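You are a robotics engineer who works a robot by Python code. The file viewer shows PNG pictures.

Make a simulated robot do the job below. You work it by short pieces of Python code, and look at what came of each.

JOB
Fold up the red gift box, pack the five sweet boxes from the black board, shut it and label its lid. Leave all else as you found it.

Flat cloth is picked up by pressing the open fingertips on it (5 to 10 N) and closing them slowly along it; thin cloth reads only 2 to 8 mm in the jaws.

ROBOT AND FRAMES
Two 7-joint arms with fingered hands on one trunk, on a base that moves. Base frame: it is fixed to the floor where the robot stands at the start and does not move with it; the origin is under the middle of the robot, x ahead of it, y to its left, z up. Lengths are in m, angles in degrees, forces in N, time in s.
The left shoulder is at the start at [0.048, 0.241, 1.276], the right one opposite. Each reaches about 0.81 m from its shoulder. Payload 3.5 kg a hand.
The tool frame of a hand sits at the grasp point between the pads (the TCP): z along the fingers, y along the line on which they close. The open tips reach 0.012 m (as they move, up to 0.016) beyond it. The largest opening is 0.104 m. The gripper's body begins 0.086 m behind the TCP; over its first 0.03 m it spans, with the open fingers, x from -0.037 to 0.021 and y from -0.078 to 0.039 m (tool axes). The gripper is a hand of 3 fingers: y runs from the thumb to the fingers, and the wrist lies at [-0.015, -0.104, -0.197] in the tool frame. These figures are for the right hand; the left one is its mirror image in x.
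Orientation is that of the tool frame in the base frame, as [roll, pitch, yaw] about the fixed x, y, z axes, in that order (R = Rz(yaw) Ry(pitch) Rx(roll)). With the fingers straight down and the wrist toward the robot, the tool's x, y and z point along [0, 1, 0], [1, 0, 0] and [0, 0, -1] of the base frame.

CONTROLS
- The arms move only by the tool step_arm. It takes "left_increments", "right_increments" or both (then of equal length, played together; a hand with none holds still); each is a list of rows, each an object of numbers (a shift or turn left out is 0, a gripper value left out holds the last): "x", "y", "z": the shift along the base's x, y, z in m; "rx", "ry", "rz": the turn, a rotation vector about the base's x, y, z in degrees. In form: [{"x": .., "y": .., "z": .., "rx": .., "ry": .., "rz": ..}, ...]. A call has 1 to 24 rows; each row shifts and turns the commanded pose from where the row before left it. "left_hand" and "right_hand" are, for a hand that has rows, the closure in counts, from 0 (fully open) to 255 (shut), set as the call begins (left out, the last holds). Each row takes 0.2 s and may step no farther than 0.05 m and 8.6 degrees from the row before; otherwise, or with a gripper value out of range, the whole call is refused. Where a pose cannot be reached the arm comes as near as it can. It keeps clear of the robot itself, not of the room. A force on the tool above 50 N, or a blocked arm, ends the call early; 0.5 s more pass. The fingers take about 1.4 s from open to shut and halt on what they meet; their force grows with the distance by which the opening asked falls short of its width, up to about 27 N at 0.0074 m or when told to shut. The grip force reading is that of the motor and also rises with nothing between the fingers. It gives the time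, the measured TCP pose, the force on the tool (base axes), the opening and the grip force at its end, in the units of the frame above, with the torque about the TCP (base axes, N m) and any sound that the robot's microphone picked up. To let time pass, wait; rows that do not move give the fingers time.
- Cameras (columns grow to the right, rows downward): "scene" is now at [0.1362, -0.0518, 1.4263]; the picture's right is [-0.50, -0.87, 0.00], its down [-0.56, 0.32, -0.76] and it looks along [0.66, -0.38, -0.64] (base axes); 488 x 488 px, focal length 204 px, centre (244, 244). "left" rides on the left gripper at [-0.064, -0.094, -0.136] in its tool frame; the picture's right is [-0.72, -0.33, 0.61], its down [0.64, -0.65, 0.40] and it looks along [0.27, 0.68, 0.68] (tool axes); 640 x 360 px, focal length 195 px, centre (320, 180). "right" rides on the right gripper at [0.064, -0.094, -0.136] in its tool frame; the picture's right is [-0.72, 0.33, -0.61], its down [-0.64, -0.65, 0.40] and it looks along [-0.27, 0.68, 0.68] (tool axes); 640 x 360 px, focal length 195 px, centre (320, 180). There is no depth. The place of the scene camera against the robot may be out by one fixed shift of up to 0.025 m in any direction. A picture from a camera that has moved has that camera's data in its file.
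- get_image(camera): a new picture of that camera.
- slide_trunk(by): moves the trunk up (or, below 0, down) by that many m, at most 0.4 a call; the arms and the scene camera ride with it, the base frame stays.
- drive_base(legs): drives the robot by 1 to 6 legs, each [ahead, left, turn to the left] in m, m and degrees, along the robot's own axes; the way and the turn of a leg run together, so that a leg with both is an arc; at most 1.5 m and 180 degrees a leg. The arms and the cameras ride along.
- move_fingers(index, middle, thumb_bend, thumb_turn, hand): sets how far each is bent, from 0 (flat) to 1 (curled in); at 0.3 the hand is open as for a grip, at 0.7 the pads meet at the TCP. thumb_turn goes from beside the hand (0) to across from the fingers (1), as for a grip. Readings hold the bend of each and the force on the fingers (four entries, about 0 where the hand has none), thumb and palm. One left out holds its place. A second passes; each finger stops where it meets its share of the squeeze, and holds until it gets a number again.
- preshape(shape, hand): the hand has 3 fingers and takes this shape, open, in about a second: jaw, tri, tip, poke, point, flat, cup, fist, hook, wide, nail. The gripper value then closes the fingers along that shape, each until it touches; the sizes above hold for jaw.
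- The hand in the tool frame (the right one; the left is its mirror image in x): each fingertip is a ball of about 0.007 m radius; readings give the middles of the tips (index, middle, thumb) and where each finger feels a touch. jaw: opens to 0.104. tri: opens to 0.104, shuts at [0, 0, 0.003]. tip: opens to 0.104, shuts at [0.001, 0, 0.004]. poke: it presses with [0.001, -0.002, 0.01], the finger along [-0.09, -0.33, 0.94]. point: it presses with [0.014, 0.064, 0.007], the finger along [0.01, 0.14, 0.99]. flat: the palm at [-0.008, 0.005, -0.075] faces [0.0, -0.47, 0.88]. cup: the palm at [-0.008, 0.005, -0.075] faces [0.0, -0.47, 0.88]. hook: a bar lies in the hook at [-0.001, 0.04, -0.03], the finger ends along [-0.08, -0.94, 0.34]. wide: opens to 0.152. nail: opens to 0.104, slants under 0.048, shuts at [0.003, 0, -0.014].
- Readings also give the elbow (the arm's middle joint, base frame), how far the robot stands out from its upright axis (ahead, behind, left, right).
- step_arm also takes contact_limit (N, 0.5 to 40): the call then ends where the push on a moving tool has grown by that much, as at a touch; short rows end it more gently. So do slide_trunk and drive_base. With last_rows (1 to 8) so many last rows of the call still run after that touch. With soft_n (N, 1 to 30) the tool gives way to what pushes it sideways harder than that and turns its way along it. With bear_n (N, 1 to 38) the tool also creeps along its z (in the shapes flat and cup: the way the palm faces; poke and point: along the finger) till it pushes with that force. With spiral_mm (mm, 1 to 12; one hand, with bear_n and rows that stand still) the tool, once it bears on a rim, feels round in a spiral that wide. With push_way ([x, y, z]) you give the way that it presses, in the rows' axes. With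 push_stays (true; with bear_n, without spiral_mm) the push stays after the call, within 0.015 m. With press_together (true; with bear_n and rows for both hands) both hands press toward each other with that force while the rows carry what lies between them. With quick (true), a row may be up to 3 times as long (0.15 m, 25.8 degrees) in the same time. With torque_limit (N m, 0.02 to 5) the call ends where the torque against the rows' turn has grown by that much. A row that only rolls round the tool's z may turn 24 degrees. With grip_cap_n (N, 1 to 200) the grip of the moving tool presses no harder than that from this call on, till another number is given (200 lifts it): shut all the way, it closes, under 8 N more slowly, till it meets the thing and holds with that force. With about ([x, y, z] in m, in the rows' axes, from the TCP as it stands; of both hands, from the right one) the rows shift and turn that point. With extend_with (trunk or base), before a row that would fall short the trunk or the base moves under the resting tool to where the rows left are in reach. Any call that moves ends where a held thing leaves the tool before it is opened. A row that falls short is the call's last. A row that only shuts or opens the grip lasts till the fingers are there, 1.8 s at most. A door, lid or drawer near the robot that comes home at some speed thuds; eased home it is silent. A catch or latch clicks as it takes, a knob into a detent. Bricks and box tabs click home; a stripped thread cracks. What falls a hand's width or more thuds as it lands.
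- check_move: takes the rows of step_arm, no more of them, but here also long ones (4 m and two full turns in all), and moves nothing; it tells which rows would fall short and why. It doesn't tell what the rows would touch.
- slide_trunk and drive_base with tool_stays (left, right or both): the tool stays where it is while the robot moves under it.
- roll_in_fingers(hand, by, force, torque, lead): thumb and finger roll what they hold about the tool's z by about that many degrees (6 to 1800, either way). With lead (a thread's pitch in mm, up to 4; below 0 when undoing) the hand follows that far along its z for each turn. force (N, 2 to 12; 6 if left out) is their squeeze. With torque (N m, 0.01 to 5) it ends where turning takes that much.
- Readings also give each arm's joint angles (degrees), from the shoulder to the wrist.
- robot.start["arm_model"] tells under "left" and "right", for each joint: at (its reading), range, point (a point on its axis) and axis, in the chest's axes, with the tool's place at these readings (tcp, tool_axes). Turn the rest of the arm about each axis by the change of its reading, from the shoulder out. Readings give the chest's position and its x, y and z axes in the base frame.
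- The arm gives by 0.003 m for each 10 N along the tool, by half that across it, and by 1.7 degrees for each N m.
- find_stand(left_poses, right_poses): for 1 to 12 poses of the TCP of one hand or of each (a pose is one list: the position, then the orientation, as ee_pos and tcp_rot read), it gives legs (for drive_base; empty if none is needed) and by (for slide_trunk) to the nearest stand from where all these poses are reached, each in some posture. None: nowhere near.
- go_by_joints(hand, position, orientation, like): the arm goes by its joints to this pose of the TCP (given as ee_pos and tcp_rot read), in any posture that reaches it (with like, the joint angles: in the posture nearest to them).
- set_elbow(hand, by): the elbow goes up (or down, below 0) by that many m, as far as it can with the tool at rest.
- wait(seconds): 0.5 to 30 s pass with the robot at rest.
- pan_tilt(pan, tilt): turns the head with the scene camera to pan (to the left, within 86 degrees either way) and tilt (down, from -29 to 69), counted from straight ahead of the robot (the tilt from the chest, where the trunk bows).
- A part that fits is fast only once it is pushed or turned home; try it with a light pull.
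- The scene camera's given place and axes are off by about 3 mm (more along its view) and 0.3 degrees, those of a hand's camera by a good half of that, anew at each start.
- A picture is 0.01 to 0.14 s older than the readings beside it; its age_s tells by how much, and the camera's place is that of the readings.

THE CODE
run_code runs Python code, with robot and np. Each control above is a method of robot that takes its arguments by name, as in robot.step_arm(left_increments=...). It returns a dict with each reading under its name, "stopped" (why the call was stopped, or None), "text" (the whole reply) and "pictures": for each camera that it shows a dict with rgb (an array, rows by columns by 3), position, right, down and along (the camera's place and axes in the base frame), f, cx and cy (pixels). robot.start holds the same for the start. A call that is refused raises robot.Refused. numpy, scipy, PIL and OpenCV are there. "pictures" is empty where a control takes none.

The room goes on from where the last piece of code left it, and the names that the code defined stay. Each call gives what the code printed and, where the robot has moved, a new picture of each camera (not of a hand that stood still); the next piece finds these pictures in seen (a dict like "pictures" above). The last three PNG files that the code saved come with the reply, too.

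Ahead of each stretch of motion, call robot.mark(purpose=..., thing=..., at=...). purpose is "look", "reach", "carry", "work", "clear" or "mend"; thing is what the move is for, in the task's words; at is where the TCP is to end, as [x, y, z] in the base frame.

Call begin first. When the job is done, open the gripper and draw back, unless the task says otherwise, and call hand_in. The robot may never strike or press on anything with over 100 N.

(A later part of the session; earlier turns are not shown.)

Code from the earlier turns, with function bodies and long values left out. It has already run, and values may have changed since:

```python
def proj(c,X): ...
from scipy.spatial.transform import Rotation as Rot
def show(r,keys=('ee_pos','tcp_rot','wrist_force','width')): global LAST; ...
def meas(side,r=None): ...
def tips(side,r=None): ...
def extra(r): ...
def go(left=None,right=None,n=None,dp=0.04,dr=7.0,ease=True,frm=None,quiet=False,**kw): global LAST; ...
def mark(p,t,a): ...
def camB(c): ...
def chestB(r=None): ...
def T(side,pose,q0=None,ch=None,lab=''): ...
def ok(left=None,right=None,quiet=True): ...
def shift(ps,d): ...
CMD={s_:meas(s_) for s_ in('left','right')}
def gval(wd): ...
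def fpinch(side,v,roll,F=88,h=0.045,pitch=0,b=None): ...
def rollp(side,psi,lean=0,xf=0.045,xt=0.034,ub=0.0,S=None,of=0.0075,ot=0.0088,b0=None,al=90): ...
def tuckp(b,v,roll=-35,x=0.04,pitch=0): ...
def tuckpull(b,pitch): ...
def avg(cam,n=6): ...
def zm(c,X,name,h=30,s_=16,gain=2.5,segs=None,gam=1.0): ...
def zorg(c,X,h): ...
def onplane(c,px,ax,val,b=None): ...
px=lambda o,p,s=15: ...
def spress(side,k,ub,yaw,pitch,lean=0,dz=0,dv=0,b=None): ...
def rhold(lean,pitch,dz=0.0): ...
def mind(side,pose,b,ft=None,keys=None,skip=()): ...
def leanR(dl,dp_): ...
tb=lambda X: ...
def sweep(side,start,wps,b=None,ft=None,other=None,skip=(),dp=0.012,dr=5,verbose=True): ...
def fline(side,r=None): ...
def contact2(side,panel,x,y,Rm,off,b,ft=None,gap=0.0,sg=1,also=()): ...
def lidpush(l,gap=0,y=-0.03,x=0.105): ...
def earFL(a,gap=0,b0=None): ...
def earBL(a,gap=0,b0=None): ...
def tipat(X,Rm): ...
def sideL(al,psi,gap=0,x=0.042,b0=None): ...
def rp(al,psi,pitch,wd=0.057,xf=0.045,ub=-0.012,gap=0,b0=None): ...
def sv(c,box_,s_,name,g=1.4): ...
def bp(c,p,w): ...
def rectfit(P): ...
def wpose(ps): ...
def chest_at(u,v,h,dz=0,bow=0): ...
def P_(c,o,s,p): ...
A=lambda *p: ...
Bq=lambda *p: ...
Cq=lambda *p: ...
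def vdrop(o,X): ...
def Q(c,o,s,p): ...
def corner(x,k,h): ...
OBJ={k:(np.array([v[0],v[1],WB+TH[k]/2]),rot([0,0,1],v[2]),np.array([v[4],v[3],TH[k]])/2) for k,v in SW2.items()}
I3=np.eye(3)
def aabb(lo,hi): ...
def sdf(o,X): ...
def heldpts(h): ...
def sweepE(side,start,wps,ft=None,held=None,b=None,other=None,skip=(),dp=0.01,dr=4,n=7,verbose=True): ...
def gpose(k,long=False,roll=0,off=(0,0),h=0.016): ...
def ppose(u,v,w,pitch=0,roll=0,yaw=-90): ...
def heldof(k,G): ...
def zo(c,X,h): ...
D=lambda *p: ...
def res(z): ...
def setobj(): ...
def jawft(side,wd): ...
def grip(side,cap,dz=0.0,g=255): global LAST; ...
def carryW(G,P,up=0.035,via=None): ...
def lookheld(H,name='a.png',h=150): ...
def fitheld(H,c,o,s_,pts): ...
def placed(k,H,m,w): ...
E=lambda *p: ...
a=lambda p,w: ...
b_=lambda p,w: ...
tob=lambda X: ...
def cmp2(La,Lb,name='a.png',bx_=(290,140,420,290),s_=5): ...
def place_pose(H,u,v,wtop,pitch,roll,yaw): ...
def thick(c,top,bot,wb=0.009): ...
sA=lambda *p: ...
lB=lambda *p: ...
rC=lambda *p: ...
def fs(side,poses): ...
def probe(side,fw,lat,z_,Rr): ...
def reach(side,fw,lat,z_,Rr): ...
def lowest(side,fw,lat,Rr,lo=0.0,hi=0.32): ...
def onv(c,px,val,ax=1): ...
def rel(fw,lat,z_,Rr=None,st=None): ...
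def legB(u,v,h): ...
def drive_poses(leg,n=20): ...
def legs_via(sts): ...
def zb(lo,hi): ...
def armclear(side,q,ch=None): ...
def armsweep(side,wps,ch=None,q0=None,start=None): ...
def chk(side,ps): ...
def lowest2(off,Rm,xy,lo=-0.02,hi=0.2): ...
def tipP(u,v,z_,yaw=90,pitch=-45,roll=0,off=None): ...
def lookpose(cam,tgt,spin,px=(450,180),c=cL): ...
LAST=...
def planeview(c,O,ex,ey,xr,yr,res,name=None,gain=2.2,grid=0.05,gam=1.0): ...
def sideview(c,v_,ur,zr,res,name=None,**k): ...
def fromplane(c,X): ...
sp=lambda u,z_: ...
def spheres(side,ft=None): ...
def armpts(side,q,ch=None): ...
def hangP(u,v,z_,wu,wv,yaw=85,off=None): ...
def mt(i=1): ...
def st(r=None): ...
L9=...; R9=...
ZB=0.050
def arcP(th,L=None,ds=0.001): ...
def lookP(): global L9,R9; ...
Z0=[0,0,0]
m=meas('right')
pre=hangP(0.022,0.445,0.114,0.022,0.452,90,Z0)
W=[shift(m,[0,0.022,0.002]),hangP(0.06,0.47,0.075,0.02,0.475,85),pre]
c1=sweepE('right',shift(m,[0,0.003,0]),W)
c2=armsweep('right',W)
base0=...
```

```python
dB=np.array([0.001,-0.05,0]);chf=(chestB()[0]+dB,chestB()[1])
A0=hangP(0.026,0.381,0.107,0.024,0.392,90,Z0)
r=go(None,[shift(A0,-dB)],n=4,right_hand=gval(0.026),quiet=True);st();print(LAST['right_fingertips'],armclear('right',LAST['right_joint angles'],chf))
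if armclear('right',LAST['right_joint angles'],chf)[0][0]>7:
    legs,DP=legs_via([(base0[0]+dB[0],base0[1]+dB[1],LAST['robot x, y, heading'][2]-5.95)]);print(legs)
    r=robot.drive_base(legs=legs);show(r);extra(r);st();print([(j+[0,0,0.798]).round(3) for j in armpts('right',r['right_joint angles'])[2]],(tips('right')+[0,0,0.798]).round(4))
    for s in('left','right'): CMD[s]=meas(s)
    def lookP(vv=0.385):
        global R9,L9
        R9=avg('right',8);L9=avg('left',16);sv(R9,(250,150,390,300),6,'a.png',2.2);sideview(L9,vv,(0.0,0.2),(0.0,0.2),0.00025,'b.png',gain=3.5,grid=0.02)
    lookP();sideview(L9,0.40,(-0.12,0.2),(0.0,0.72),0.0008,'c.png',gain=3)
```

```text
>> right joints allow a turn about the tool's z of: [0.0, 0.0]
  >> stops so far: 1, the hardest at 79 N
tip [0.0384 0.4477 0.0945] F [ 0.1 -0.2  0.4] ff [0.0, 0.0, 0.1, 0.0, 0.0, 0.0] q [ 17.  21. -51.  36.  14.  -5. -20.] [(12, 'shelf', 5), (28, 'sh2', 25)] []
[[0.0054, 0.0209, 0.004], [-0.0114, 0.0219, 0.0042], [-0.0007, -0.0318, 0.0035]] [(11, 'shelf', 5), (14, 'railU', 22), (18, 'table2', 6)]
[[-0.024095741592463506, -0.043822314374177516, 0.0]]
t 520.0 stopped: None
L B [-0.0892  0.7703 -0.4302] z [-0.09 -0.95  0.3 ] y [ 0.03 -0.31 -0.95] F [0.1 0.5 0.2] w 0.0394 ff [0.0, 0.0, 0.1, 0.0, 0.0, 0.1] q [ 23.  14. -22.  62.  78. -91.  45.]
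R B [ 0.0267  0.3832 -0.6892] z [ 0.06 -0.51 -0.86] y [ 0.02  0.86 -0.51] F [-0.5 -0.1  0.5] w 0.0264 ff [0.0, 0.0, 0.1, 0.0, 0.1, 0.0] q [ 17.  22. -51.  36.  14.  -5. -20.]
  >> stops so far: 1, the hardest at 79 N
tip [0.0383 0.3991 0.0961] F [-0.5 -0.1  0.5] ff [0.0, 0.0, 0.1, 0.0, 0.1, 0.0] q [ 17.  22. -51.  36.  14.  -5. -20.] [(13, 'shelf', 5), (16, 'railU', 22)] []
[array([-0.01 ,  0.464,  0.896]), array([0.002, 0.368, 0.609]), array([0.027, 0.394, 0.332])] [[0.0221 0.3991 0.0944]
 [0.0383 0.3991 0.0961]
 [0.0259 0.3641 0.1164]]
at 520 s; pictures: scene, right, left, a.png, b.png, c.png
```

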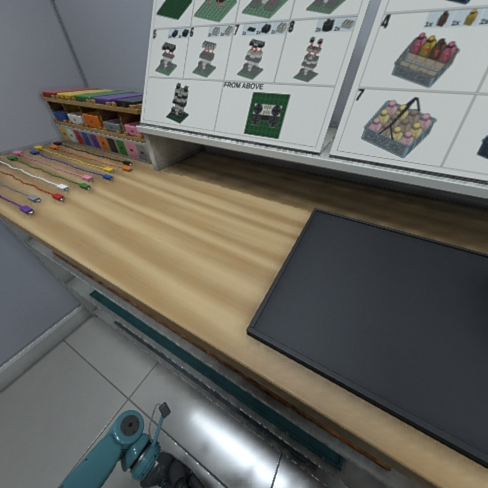

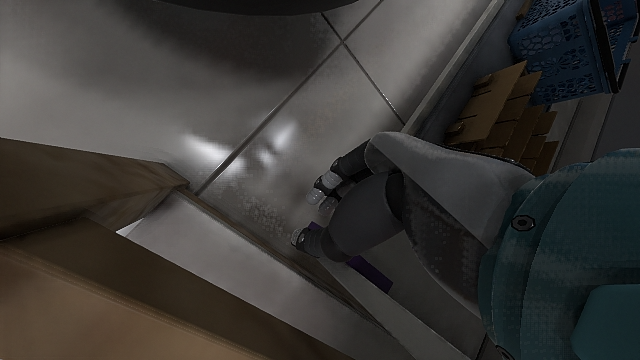

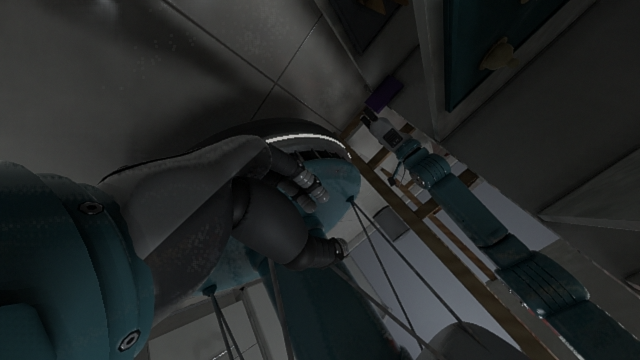

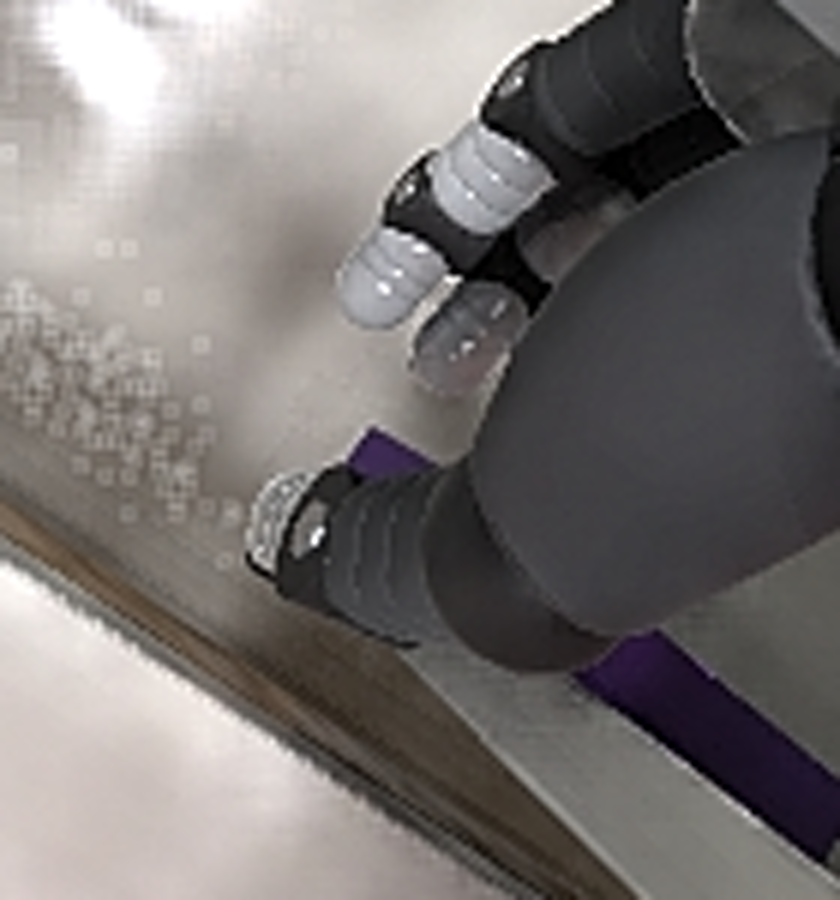

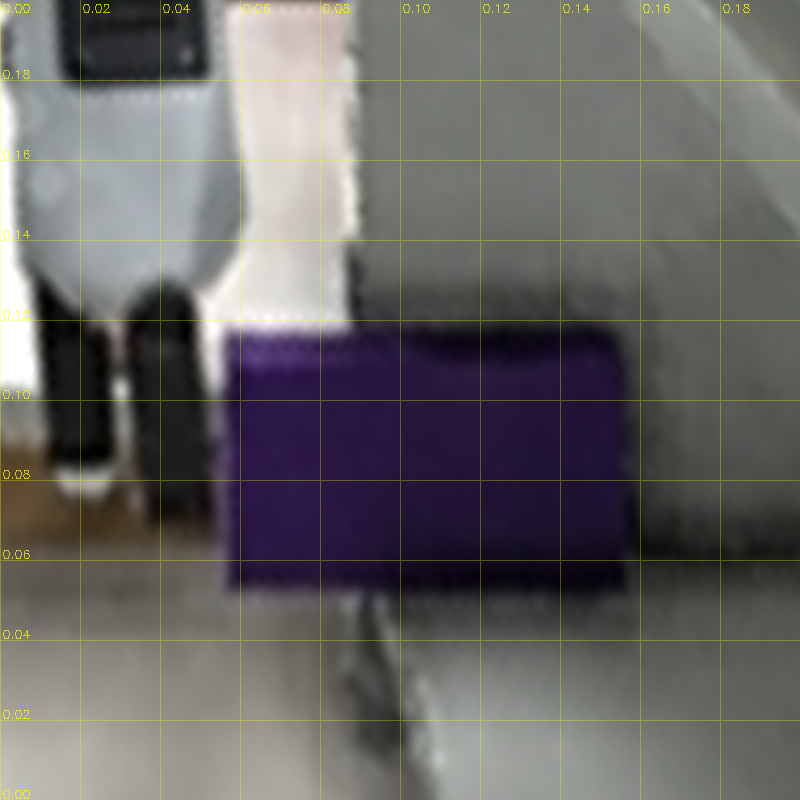

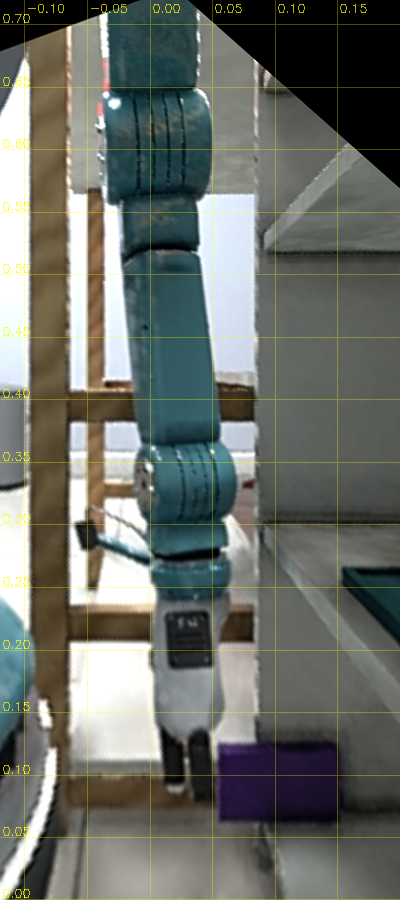

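```python
A1=hangP(0.042,0.3795,0.1035,0.034,0.383,90,Z0);A2=hangP(0.074,0.3795,0.1035,0.044,0.384,90,Z0)
ftj=jawft('right',0.024)
c1=sweepE('right',meas('right'),[A1,A2],ftj);c2=armsweep('right',[A1,A2]);print(chk('right',A2))
if c1>0 and c2>2:
    r=go(None,[A1],n=3,quiet=True,right_hand=gval(0.0225));st();print((tips('right')+[0,0,0.798]).round(4))
    tp=tips('right')
    if tp[2,1]<0.3655 and tp[:2,1].min()>0.391:
        r=go(None,[A2],dp=0.005,ease=False,contact_limit=3,quiet=True);st();print((tips('right')+[0,0,0.798]).round(4))
    lookP()
```

```text
[(2, 'purple', 'indextip', '6/6'), (2, 'side', 'wrist', '6/6'), (9, 'sh2', 'flange', '6/6'), (21, 'leg', 'cam', '1/6'), (23, 'railU', 'wrist', '3/6'), (32, 'railL', 'thumb1', '3/6'), (35, 'sh1', 'middletip', '6/6')]
right arm [(2, 'side', 25), (10, 'sh2', 25), (11, 'shelf', 5)] q end [ 20.  17. -39.  24.   9.   5. -27.] emax 0.0
(True, 'every row is in reach')
at 520 s; pictures: scene
```

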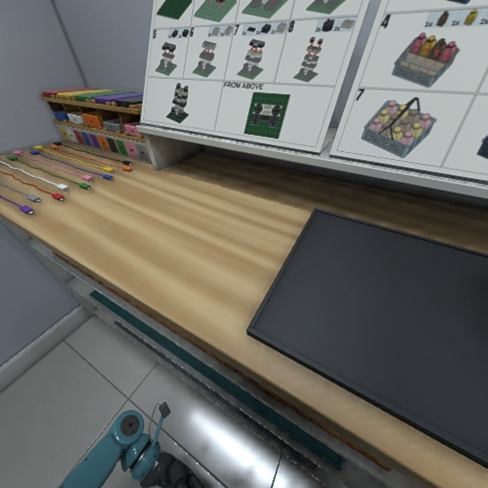

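```python
lookP(0.378)
sv(R9,(0,0,640,360),1.5,'c.png',2.0)
st(); print(tips('right')+[0,0,0.798]); print(meas('right'))
print({k:v for k,v in OBJ.items()}.keys())
```

```text
tip [0.0383 0.3991 0.0961] F [-0.5 -0.1  0.5] ff [0.0, 0.0, 0.1, 0.0, 0.1, 0.0] q [ 17.  22. -51.  36.  14.  -5. -20.] [(13, 'shelf', 5), (16, 'railU', 22)] []
[[0.0221 0.3991 0.0944]
 [0.0383 0.3991 0.0961]
 [0.0259 0.3641 0.1164]]
(array([ 0.0267,  0.3832, -0.6892]), array([[-0.9976,  0.0247,  0.0644],
       [-0.0113,  0.862 , -0.5068],
       [-0.068 , -0.5064, -0.8596]]))
dict_keys(['block', 'label', 'shelf', 'board', 'ledge', 'ledgeside', 'poster', 'blue', 'rim', 'yellow', 'orange', 'rimB', 'green', 'side', 'sh1', 'sh2', 'sh3', 'sh4', 'gtray', 'leg', 'railU', 'railL', 'tshelf', 'floor', 'table2', 'purple'])
at 520 s; pictures: a.png, b.png, c.png
```

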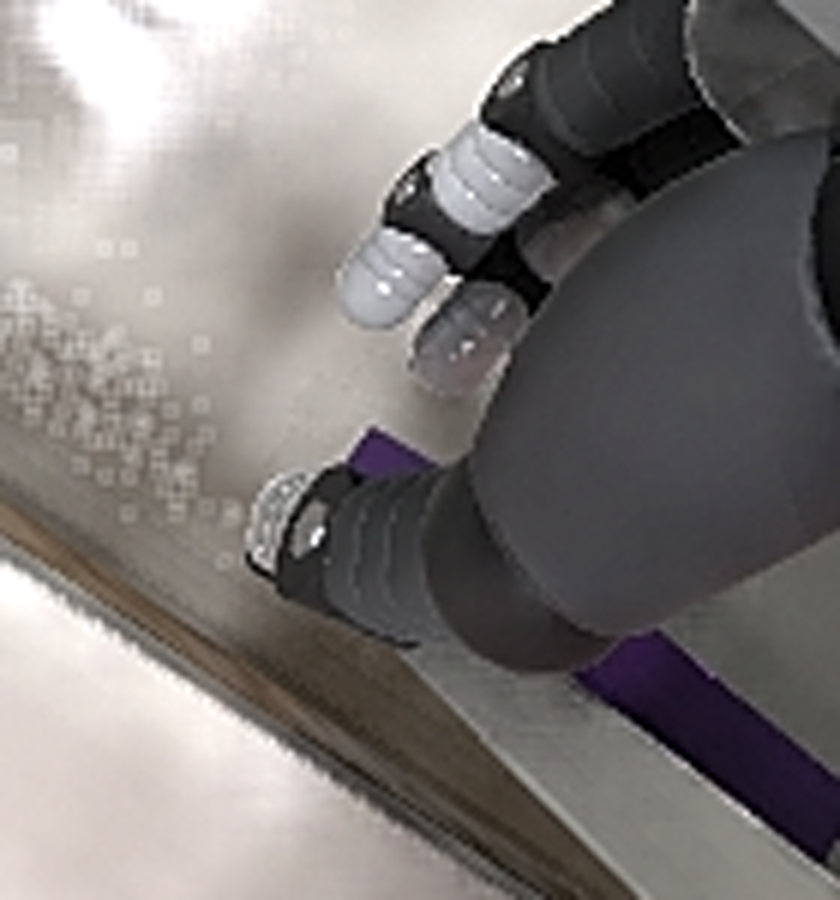

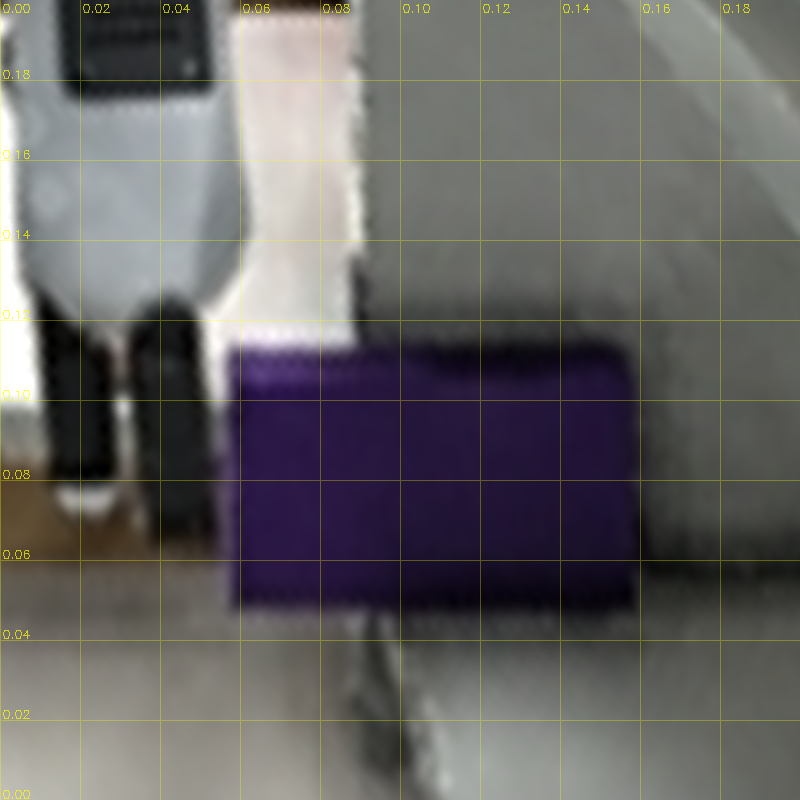

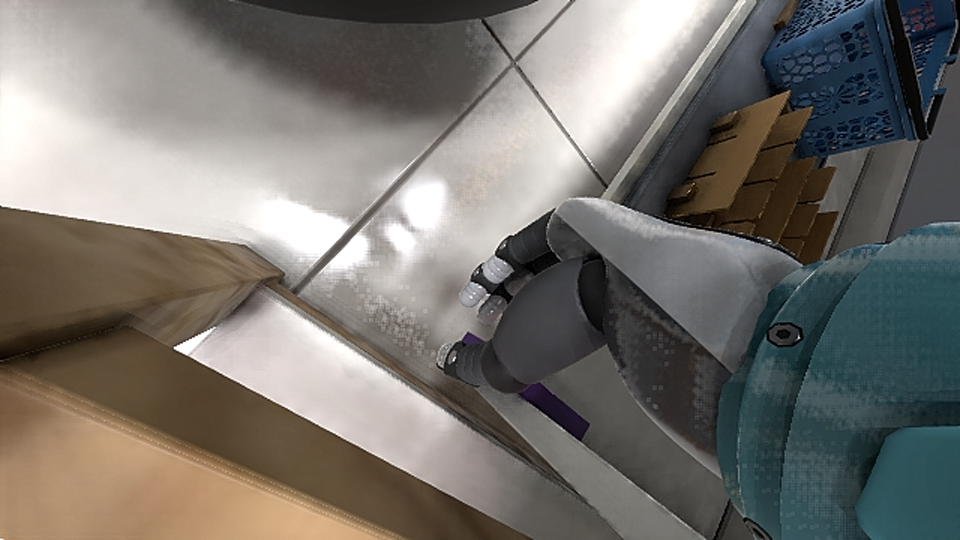

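```python
A1=hangP(0.042,0.3795,0.1035,0.034,0.383,90,Z0)
c1=armsweep('right',[A1]);c2=sweepE('right',meas('right'),[A1],ft=jawft('right',0.0225))
print(c1,c2,chk('right',A1))
if c1>3 and c2>=1:
    mark('mend','purple sweet box',A1[0])
    go(None,[A1],n=4,right_hand=gval(0.0225),contact_limit=4)
    st();print(tips('right')+[0,0,0.798]);lookP(0.378)
```

```text
right arm [(10, 'railU', 22), (10, 'shelf', 5), (12, 'side', 25)] q end [ 20.  20. -55.  28.  16.   2. -19.] emax 0.0
[(2, 'purple', 'middletip', '3/3'), (12, 'side', 'wrist', '3/3'), (19, 'sh2', 'wrist', '3/3'), (21, 'leg', 'cam', '1/3'), (23, 'railU', 'wrist', '3/3'), (33, 'railL', 'thumb1', '3/3'), (49, 'sh1', 'middletip', '3/3')]
10 2 (True, 'every row is in reach')
  >> right joints allow a turn about the tool's z of: [0.0, 0.0]
  >> stops so far: 1, the hardest at 79 N
right err mm [ 0.2 -1.3 -0.4] deg 0.4
t 521.3 stopped: None
L B [-0.0892  0.7701 -0.4302] z [-0.09 -0.95  0.3 ] y [ 0.03 -0.31 -0.95] F [-0.7 -0.1  0.9] w 0.0394 ff [0.0, 0.0, 0.0, 0.1, 0.0, 0.0] q [ 23.  14. -22.  62.  78. -91.  45.]
R B [ 0.0422  0.3782 -0.6949] z [ 0.09 -0.49 -0.87] y [ 0.05  0.87 -0.48] F [ 0.5 -0.4  0. ] w 0.0208 ff [0.0, 0.0, 0.0, 0.0, 0.1, 0.1] q [ 20.  20. -54.  27.  15.   2. -19.]
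tip [0.0544 0.3919 0.0919] F [ 0.5 -0.4  0. ] ff [0.0, 0.0, 0.0, 0.0, 0.1, 0.1] q [ 20.  20. -54.  27.  15.   2. -19.] [(10, 'shelf', 5), (12, 'side', 25)] []
[[0.0373 0.3921 0.0908]
 [0.0544 0.3919 0.0919]
 [0.0419 0.3606 0.1091]]
at 521 s; pictures: scene, right, a.png, b.png
```

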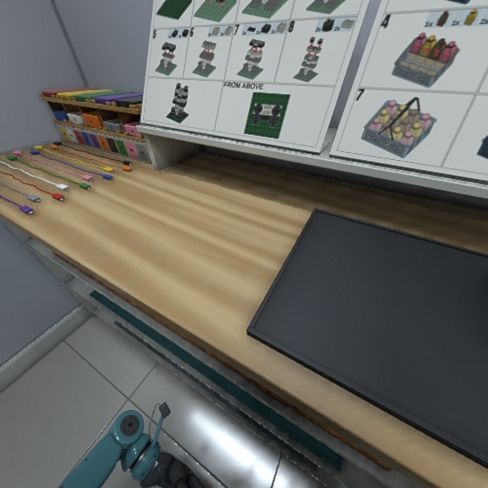

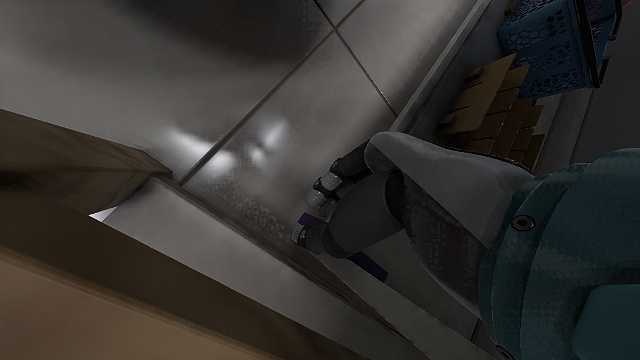

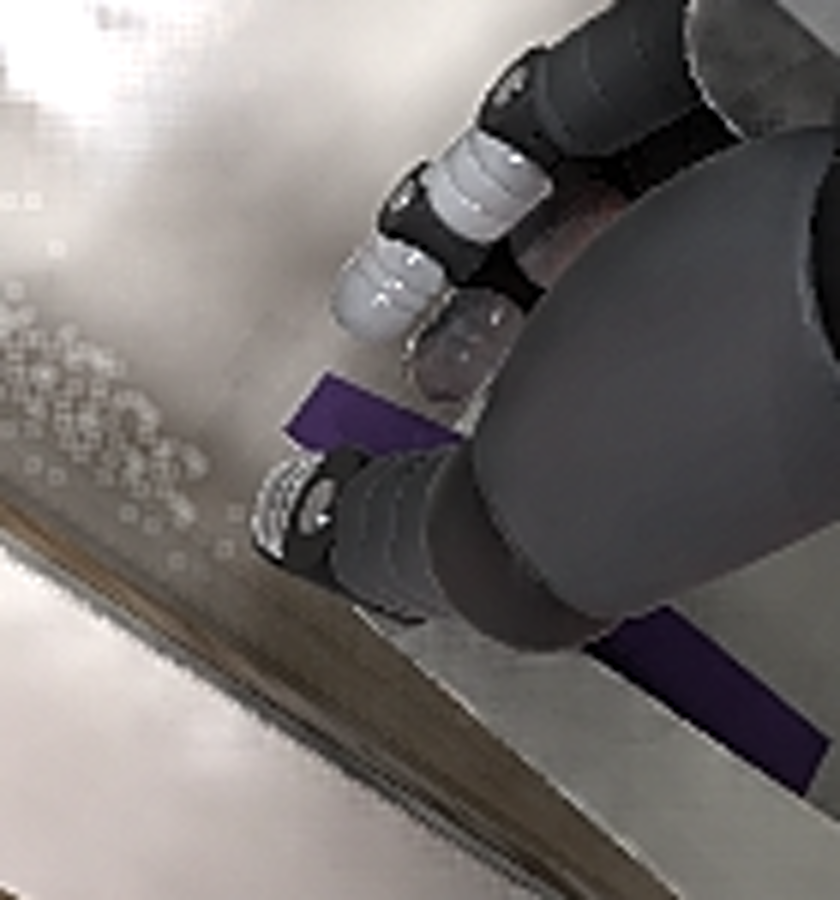

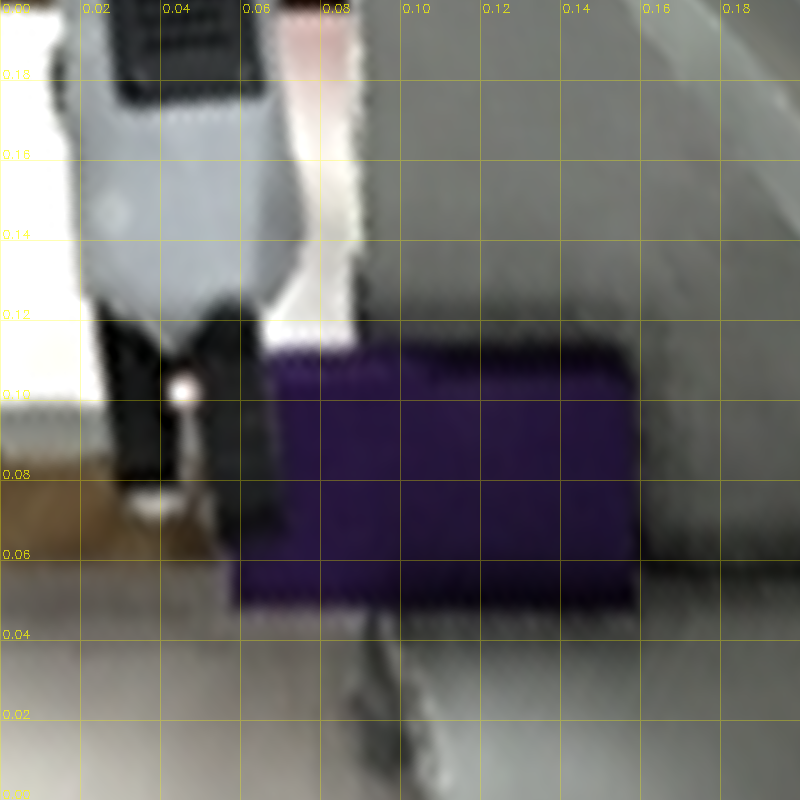

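```python
for zz in (0.108,0.110,0.112):
    print(zz,[bp(R9,(250+x/6-0.5,150+y/6-0.5),zz-0.798).round(4) for x,y in[(330,373),(286,431),(830,742),(805,795)]])
print((proj(camB(R9),tips('right'))-[250-0.5,150-0.5])*6)
A2=hangP(0.074,0.3805,0.1035,0.043,0.385,90,Z0)
print(armsweep('right',[A2]),sweepE('right',meas('right'),[A2],ft=jawft('right',0.0208)),chk('right',A2))
print(A2[0]+np.array(LAST['right_fingertips'])@A2[1].T+[0,0,0.798])
```

```text
0.108 [array([ 0.032 ,  0.3751, -0.69  ]), array([ 0.0319,  0.365 , -0.69  ]), array([ 0.1561,  0.3811, -0.69  ]), array([ 0.1569,  0.3709, -0.69  ])]
0.11 [array([ 0.0311,  0.3749, -0.688 ]), array([ 0.031 ,  0.3649, -0.688 ]), array([ 0.1536,  0.3808, -0.688 ]), array([ 0.1544,  0.3708, -0.688 ])]
0.112 [array([ 0.0302,  0.3747, -0.686 ]), array([ 0.0301,  0.3648, -0.686 ]), array([ 0.151 ,  0.3806, -0.686 ]), array([ 0.1519,  0.3706, -0.686 ])]
[[376.2379 288.1278]
 [449.9714 352.6089]
 [320.4651 497.9763]]
right arm [(3, 'side', 25), (11, 'sh2', 25), (11, 'shelf', 5)] q end [ 20.  17. -38.  24.   9.   5. -29.] emax 0.0
[(0, 'purple', 'middletip', '1/5'), (3, 'side', 'wrist', '5/5'), (10, 'sh2', 'flange', '5/5'), (24, 'leg', 'cam', '1/5'), (24, 'railU', 'wrist', '1/5'), (32, 'railL', 'thumb0', '1/5'), (36, 'sh1', 'middletip', '5/5')]
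3 0 (True, 'every row is in reach')
[[0.0704 0.3944 0.0908]
 [0.0874 0.3943 0.0936]
 [0.0731 0.3629 0.1094]]
at 521 s; pictures: scene
```

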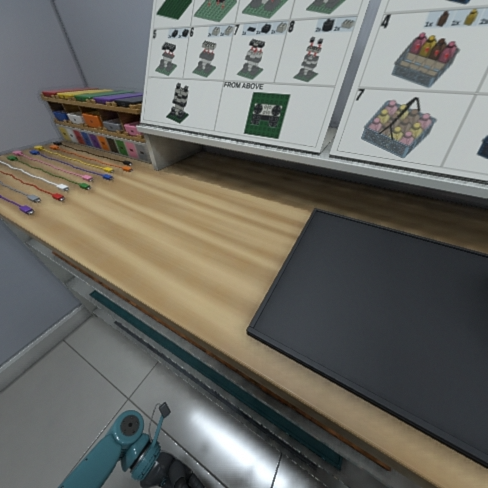

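```python
A2=hangP(0.074,0.3795,0.1035,0.042,0.385,90,Z0)
print(armsweep('right',[A2]),chk('right',A2))
mark('mend','purple sweet box',A2[0])
go(None,[A2],n=7,contact_limit=3)
st();print(tips('right')+[0,0,0.798]);lookP(0.378)
```

```text
right arm [(4, 'side', 25), (12, 'sh2', 25), (12, 'shelf', 5)] q end [ 19.  16. -36.  24.   8.   5. -30.] emax 0.0
4 (True, 'every row is in reach')
  >> right joints allow a turn about the tool's z of: [10.0, 0.0]
  >> stops so far: 1, the hardest at 79 N
right err mm [-0.3 -1.1 -0.6] deg 0.4
t 523.1 stopped: None
L B [-0.0892  0.7701 -0.4303] z [-0.09 -0.95  0.3 ] y [ 0.03 -0.31 -0.95] F [-0.5  0.6 -0.7] w 0.0394 ff [0.0, 0.0, 0.1, 0.0, 0.0, 0.1] q [ 23.  14. -22.  62.  78. -91.  45.]
R B [ 0.0737  0.3784 -0.6951] z [ 0.18 -0.49 -0.85] y [ 0.1   0.87 -0.48] F [-0.7  0.1  0.1] w 0.0208 ff [0.0, 0.2, 0.0, 0.0, 0.0, 0.0] q [ 20.  17. -37.  24.   9.   4. -30.]
tip [0.0871 0.3921 0.093 ] F [-0.7  0.1  0.1] ff [0.0, 0.2, 0.0, 0.0, 0.0, 0.0] q [ 20.  17. -37.  24.   9.   4. -30.] [(4, 'side', 25), (11, 'sh2', 25)] []
[[0.0701 0.3922 0.0902]
 [0.0871 0.3921 0.093 ]
 [0.0729 0.3608 0.1089]]
at 523 s; pictures: scene, right, a.png, b.png
```

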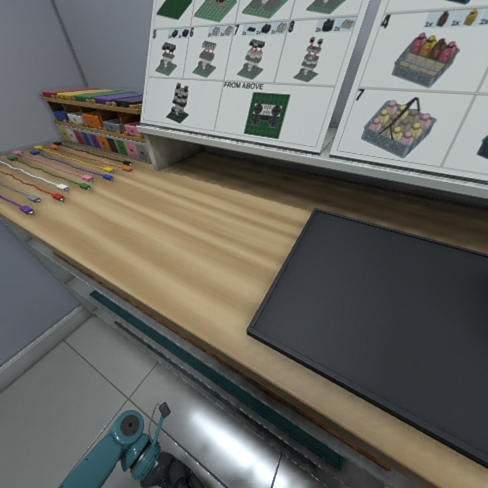

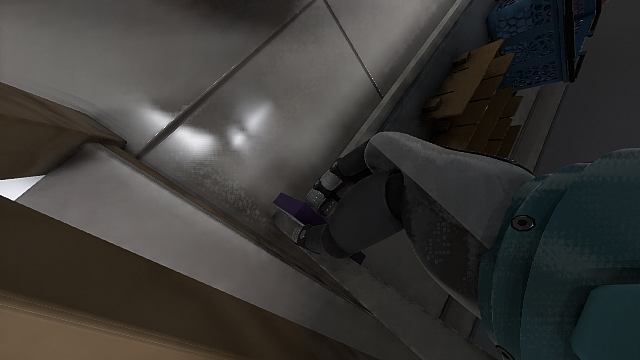

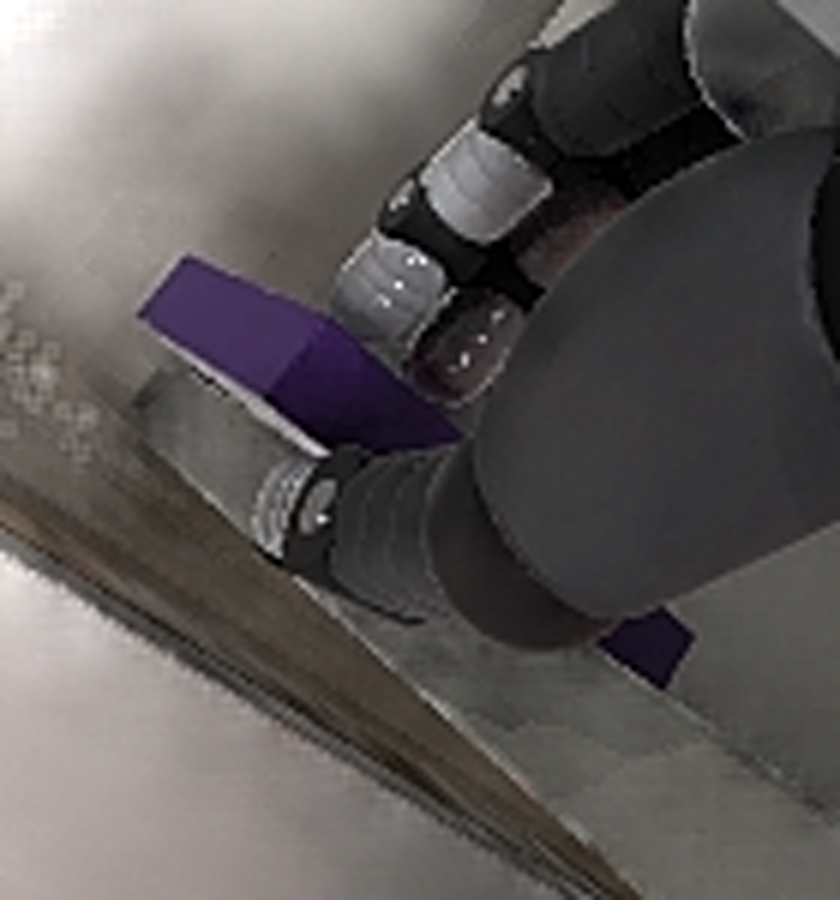

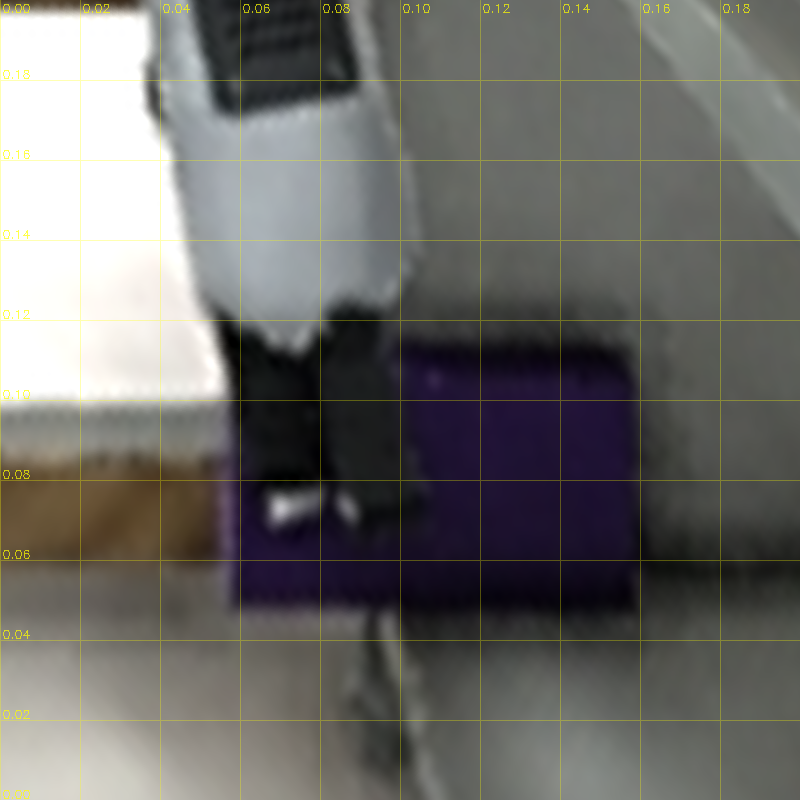

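```python
for z_ in (0.100,0.098,0.096,0.094):
  for wv in (0.402,0.412,0.425):
    A3=hangP(0.075,0.402,z_,0.043,wv,90,Z0)
    print(z_,wv,chk('right',A3)[0],A3[1][:,1].round(2),A3[1][:,2].round(2))
A3=hangP(0.075,0.402,0.099,0.043,0.408,90,Z0)
armsweep('right',[A3]);sweepE('right',meas('right'),[A3],ft=jawft('right',0.0208))
print(LAST['text'])
```

```text
0.1 0.402 True [ 0.1   0.88 -0.46] [ 0.19 -0.47 -0.86]
0.1 0.412 True [ 0.1   0.86 -0.5 ] [ 0.18 -0.51 -0.84]
0.1 0.425 True [ 0.1   0.83 -0.55] [ 0.18 -0.55 -0.81]
0.098 0.402 True [ 0.1   0.88 -0.46] [ 0.19 -0.47 -0.86]
0.098 0.412 True [ 0.1   0.86 -0.5 ] [ 0.18 -0.51 -0.84]
0.098 0.425 True [ 0.1   0.83 -0.55] [ 0.18 -0.55 -0.81]
0.096 0.402 True [ 0.1   0.88 -0.46] [ 0.19 -0.47 -0.86]
0.096 0.412 True [ 0.1   0.86 -0.5 ] [ 0.18 -0.51 -0.84]
0.096 0.425 True [ 0.1   0.83 -0.55] [ 0.18 -0.55 -0.81]
0.094 0.402 False [ 0.1   0.88 -0.46] [ 0.19 -0.47 -0.86]
0.094 0.412 True [ 0.1   0.86 -0.5 ] [ 0.18 -0.51 -0.84]
0.094 0.425 True [ 0.1   0.83 -0.55] [ 0.18 -0.55 -0.81]
right arm [(9, 'sh2', 25), (11, 'shelf', 5), (12, 'side', 25)] q end [ 22.  13. -34.  20.   8.   4. -33.] emax 0.0
[(-11, 'purple', 'thumbtip', '3/4'), (3, 'side', 'wrist', '1/4'), (8, 'sh2', 'wrist', '4/4'), (25, 'railU', 'wrist', '1/4'), (31, 'sh1', 'middletip', '4/4'), (32, 'railL', 'cam', '1/4'), (38, 'leg', 'cam', '1/4')]
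time_s: 523.1
left_ee_pos: [0.3938, 0.3951, 0.3677]
left_tcp_rot: [-72.4, 3.5, -178.6]
left_wrist_force: [-0.6, 0.5, -0.7]
left_wrist_torque: [0.0, -0.01, -0.03]
left_width: 0.0394
left_finger_force: 0.0
left_shape: jaw
left_bend: [0.55, 0.55, 0.55, 1.0]
left_finger forces: [0.0, 0.0, 0.1, 0.0, 0.0, 0.1]
left_fingertips: [[-0.0064, 0.0266, 0.0031], [0.0117, 0.0278, 0.0045], [0.0001, -0.0284, 0.0027]]
left_joint angles: [22.7, 14.0, -22.1, 61.8, 77.5, -91.4, 44.9]
left_elbow: [0.1838, 0.5364, 0.5996]
right_ee_pos: [0.5965, 0.0224, 0.1029]
right_tcp_rot: [-150.8, 11.7, -173.8]
right_wrist_force: [-0.7, 0.0, 0.1]
right_wrist_torque: [-0.01, -0.04, 0.0]
right_width: 0.0208
right_finger_force: 0.0
right_shape: jaw
right_bend: [0.62, 0.62, 0.63, 1.0]
right_finger forces: [0.0, 0.2, 0.0, 0.0, 0.0, 0.0]
right_fingertips: [[0.0061, 0.0178, 0.0035], [-0.0111, 0.018, 0.0042], [-0.0003, -0.0183, 0.0033]]
right_joint angles: [19.6, 16.6, -37.3, 24.3, 9.4, 4.1, -29.9]
right_elbow: [0.5279, 0.0279, 0.6025]
right joints allow a turn about the tool's z of: [10.0, 0.0]
trunk travel left (down, up): [0.0, 0.754]
robot x, y, heading: [0.2116, 0.1838, 36.0]
stands out: [0.443, 0.24, 0.369, 0.391]
chest position: [0.3489, 0.2833, 0.9059]
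chest axes: [[0.7137, 0.516, -0.4737], [-0.5859, 0.8104, 0.0], [0.3839, 0.2775, 0.8807]]
head pan, tilt: [-0.1, 42.1]
stops so far: 1, the hardest at 79 N
at 523 s; pictures: scene
```

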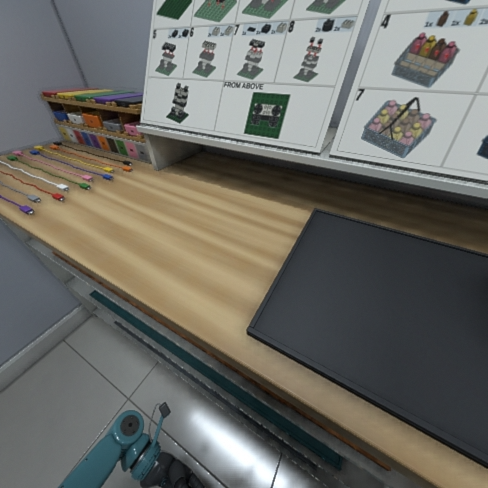

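```python
A3=hangP(0.076,0.4015,0.0978,0.043,0.408,96,Z0)
print(A3[1].T.round(2))
c=armsweep('right',[A3]);sweepE('right',meas('right'),[A3],ft=jawft('right',0.0208),skip=('purple',));g_=chk('right',A3);print(g_)
if c>3 and g_[0]:
    mark('mend','purple sweet box',A3[0])
    go(None,[A3],n=8,contact_limit=4)
    st();print(tips('right')+[0,0,0.798]);lookP(0.39)
```

```text
[[-0.97 -0.11 -0.21]
 [ 0.01  0.87 -0.5 ]
 [ 0.24 -0.48 -0.84]]
right arm [(6, 'side', 25), (9, 'sh2', 25), (10, 'shelf', 5)] q end [ 24.  12. -38.  15.   6.   7. -34.] emax 0.0
[(3, 'side', 'wrist', '1/4'), (8, 'sh2', 'wrist', '4/4'), (25, 'railU', 'wrist', '1/4'), (30, 'sh1', 'middletip', '4/4'), (32, 'railL', 'cam', '1/4'), (38, 'leg', 'cam', '1/4'), (48, 'tshelf', 'thumbtip', '1/4')]
(True, 'every row is in reach')
  >> right joints allow a turn about the tool's z of: [0.0, 0.0]
  >> stops so far: 1, the hardest at 79 N
right err mm [ 0.1  1.6 -0.8] deg 0.4
t 525.1 stopped: None
L B [-0.0891  0.77   -0.4303] z [-0.09 -0.95  0.3 ] y [ 0.03 -0.31 -0.95] F [-0.2 -0.1  0.2] w 0.0394 ff [0.1, 0.0, 0.1, 0.0, 0.0, 0.0] q [ 23.  14. -22.  62.  78. -91.  45.]
R B [ 0.0761  0.4031 -0.701 ] z [ 0.23 -0.49 -0.84] y [ 0.01  0.87 -0.5 ] F [ 0.2 -0.   0.2] w 0.0207 ff [0.0, 0.1, 0.0, 0.1, 0.0, 0.1] q [ 25.  11. -38.  14.   6.   7. -33.]
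tip [0.0881 0.4179 0.0868] F [ 0.2 -0.   0.2] ff [0.0, 0.1, 0.0, 0.1, 0.0, 0.1] q [ 25.  11. -38.  14.   6.   7. -33.] [(7, 'sh2', 25), (8, 'shelf', 5)] []
[[0.0712 0.4162 0.084 ]
 [0.0881 0.4179 0.0868]
 [0.077  0.3857 0.1034]]
at 525 s; pictures: scene, right, a.png, b.png
```

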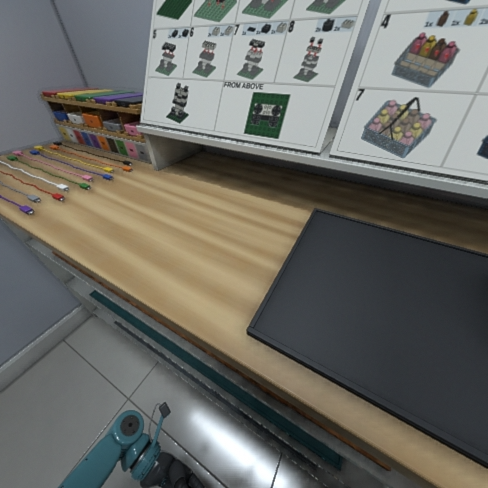

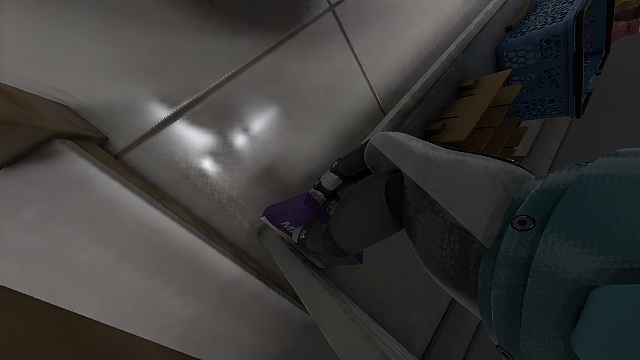

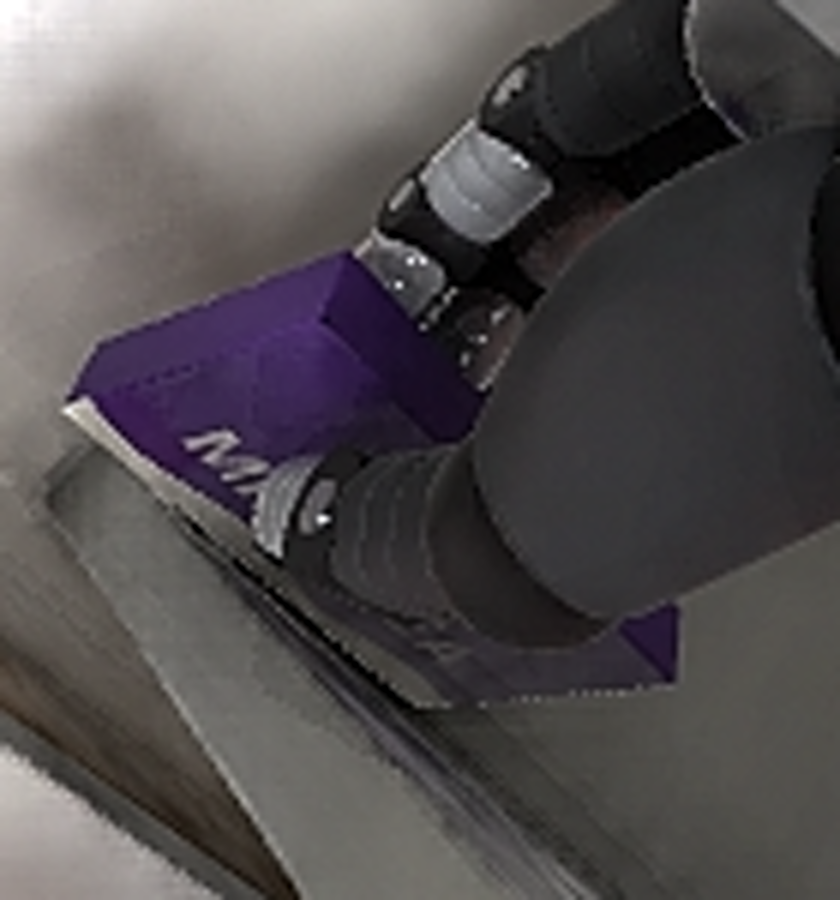

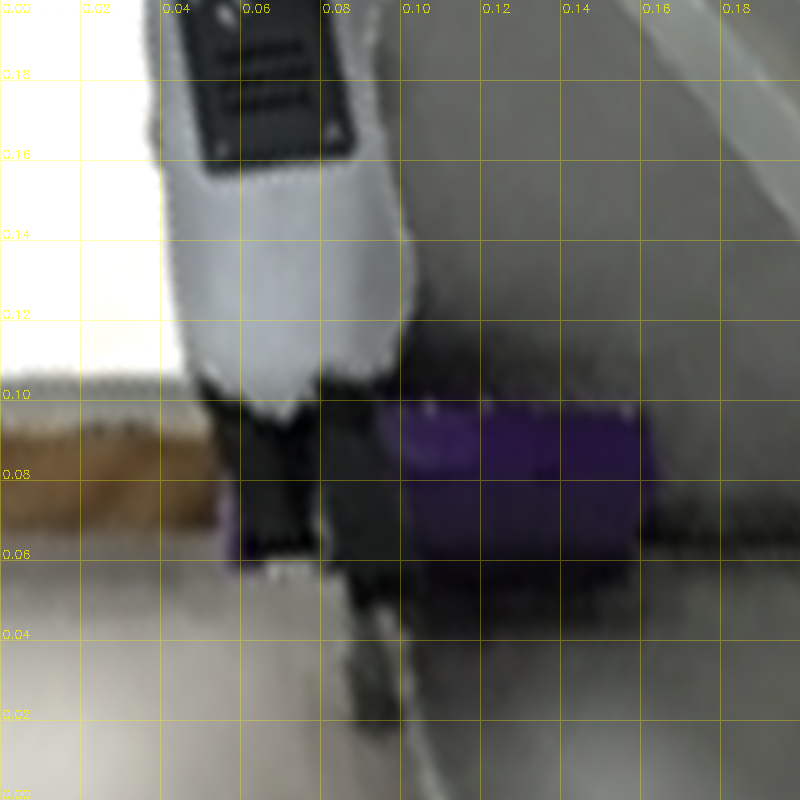

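```python
from scipy.optimize import least_squares
PS=np.array([0.101,0.060,0.0116])
def fitP(c,obs,x0):
    cb=camB(c)
    def f(x):
        Rm=Rot.from_rotvec(x[3:]).as_matrix()
        return np.concatenate([proj(cb,x[:3]+Rm@(np.array(s)*PS/2))-np.array([250+p[0]/6-0.5,150+p[1]/6-0.5]) for s,p in obs])
    r=least_squares(f,x0);return r.x,r.fun.round(1)
# plate axes: x=long (+u), y=up along plate, z=label face normal (-v)
th=np.radians(30);R0=np.array([[1,0,0],[0,np.sin(th),np.cos(th)],[0,-np.cos(th),np.sin(th)]]).T
obs=[((-1,1,-1),(350,252)),((-1,1,1),(322,318)),((-1,-1,1),(63,412)),((-1,-1,-1),(100,342)),((1,1,1),(678,682)),((1,-1,1),(425,708))]
x,res=fitP(R9,obs,np.r_[0.106,0.395,0.08-0.798,Rot.from_matrix(R0).as_rotvec()])
Rp=Rot.from_rotvec(x[3:]).as_matrix();print(x[:3]+[0,0,0.798],Rp.T.round(2),res)
print('tips in plate',((tips('right')-x[:3])@Rp).round(4))
print('hand axes in plate',(Rp.T@meas('right')[1]).T.round(2), 'tcp',((meas('right')[0]-x[:3])@Rp).round(4))
```

```text
[0.1063 0.3915 0.0756] [[ 1.    0.03  0.02]
 [-0.03  0.56  0.83]
 [ 0.01 -0.83  0.56]] [-0.3  0.7  0.2 -0.6  0.5 -1.4 -0.5  1.6  0.8  0.3 -0.7 -0.5]
tips in plate [[-0.0342  0.0217 -0.0164]
 [-0.0172  0.0245 -0.0159]
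 [-0.029   0.0207  0.0199]]
hand axes in plate [[-0.98 -0.2  -0.04]
 [ 0.03  0.07 -1.  ]
 [ 0.2  -0.98 -0.06]] tcp [-0.0295  0.0251  0.0018]
at 525 s; pictures: none, as the robot has not moved
```

```python
mark('mend','purple sweet box',meas('right')[0])
r=robot.step_arm(right_increments=[{},{},{}],right_hand=255,grip_cap_n=8);LAST=r;extra(r);show(r)
st();print(r['right_finger_force'],r['right_fingertips']);lookP(0.39)
```

```text
>> right joints allow a turn about the tool's z of: [0.0, 0.0]
  >> stops so far: 1, the hardest at 79 N
t 526.4 stopped: None
L B [-0.0892  0.7701 -0.4303] z [-0.09 -0.95  0.3 ] y [ 0.03 -0.31 -0.95] F [-0.9 -0.5  0.2] w 0.0394 ff [0.0, 0.0, 0.0, 0.0, 0.0, 0.1] q [ 23.  14. -22.  62.  78. -91.  45.]
R B [ 0.0759  0.4028 -0.7009] z [ 0.23 -0.49 -0.84] y [ 0.01  0.87 -0.5 ] F [-0.2  1.4  0.2] w 0.0129 ff [3.9, 3.0, 0.1, 0.0, 6.5, 0.0] q [ 25.  11. -38.  14.   6.   7. -33.]
tip [0.0873 0.4136 0.0892] F [-0.1  0.2  0.1] ff [3.9, 3.0, 0.1, 0.0, 6.5, 0.0] q [ 25.  11. -38.  14.   6.   7. -33.] [(7, 'sh2', 25), (7, 'shelf', 5)] ['right_touch: [[0.0059, 0.0085, 0.0028], [-0.0109, 0.0086, 0.004], [0.0003, -0.0071, 0.0033]]']
8.5 [[0.0057, 0.0134, 0.0026], [-0.0106, 0.0135, 0.004], [-0.0005, -0.0132, 0.0027]]
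at 526 s; pictures: scene, right, a.png, b.png
```

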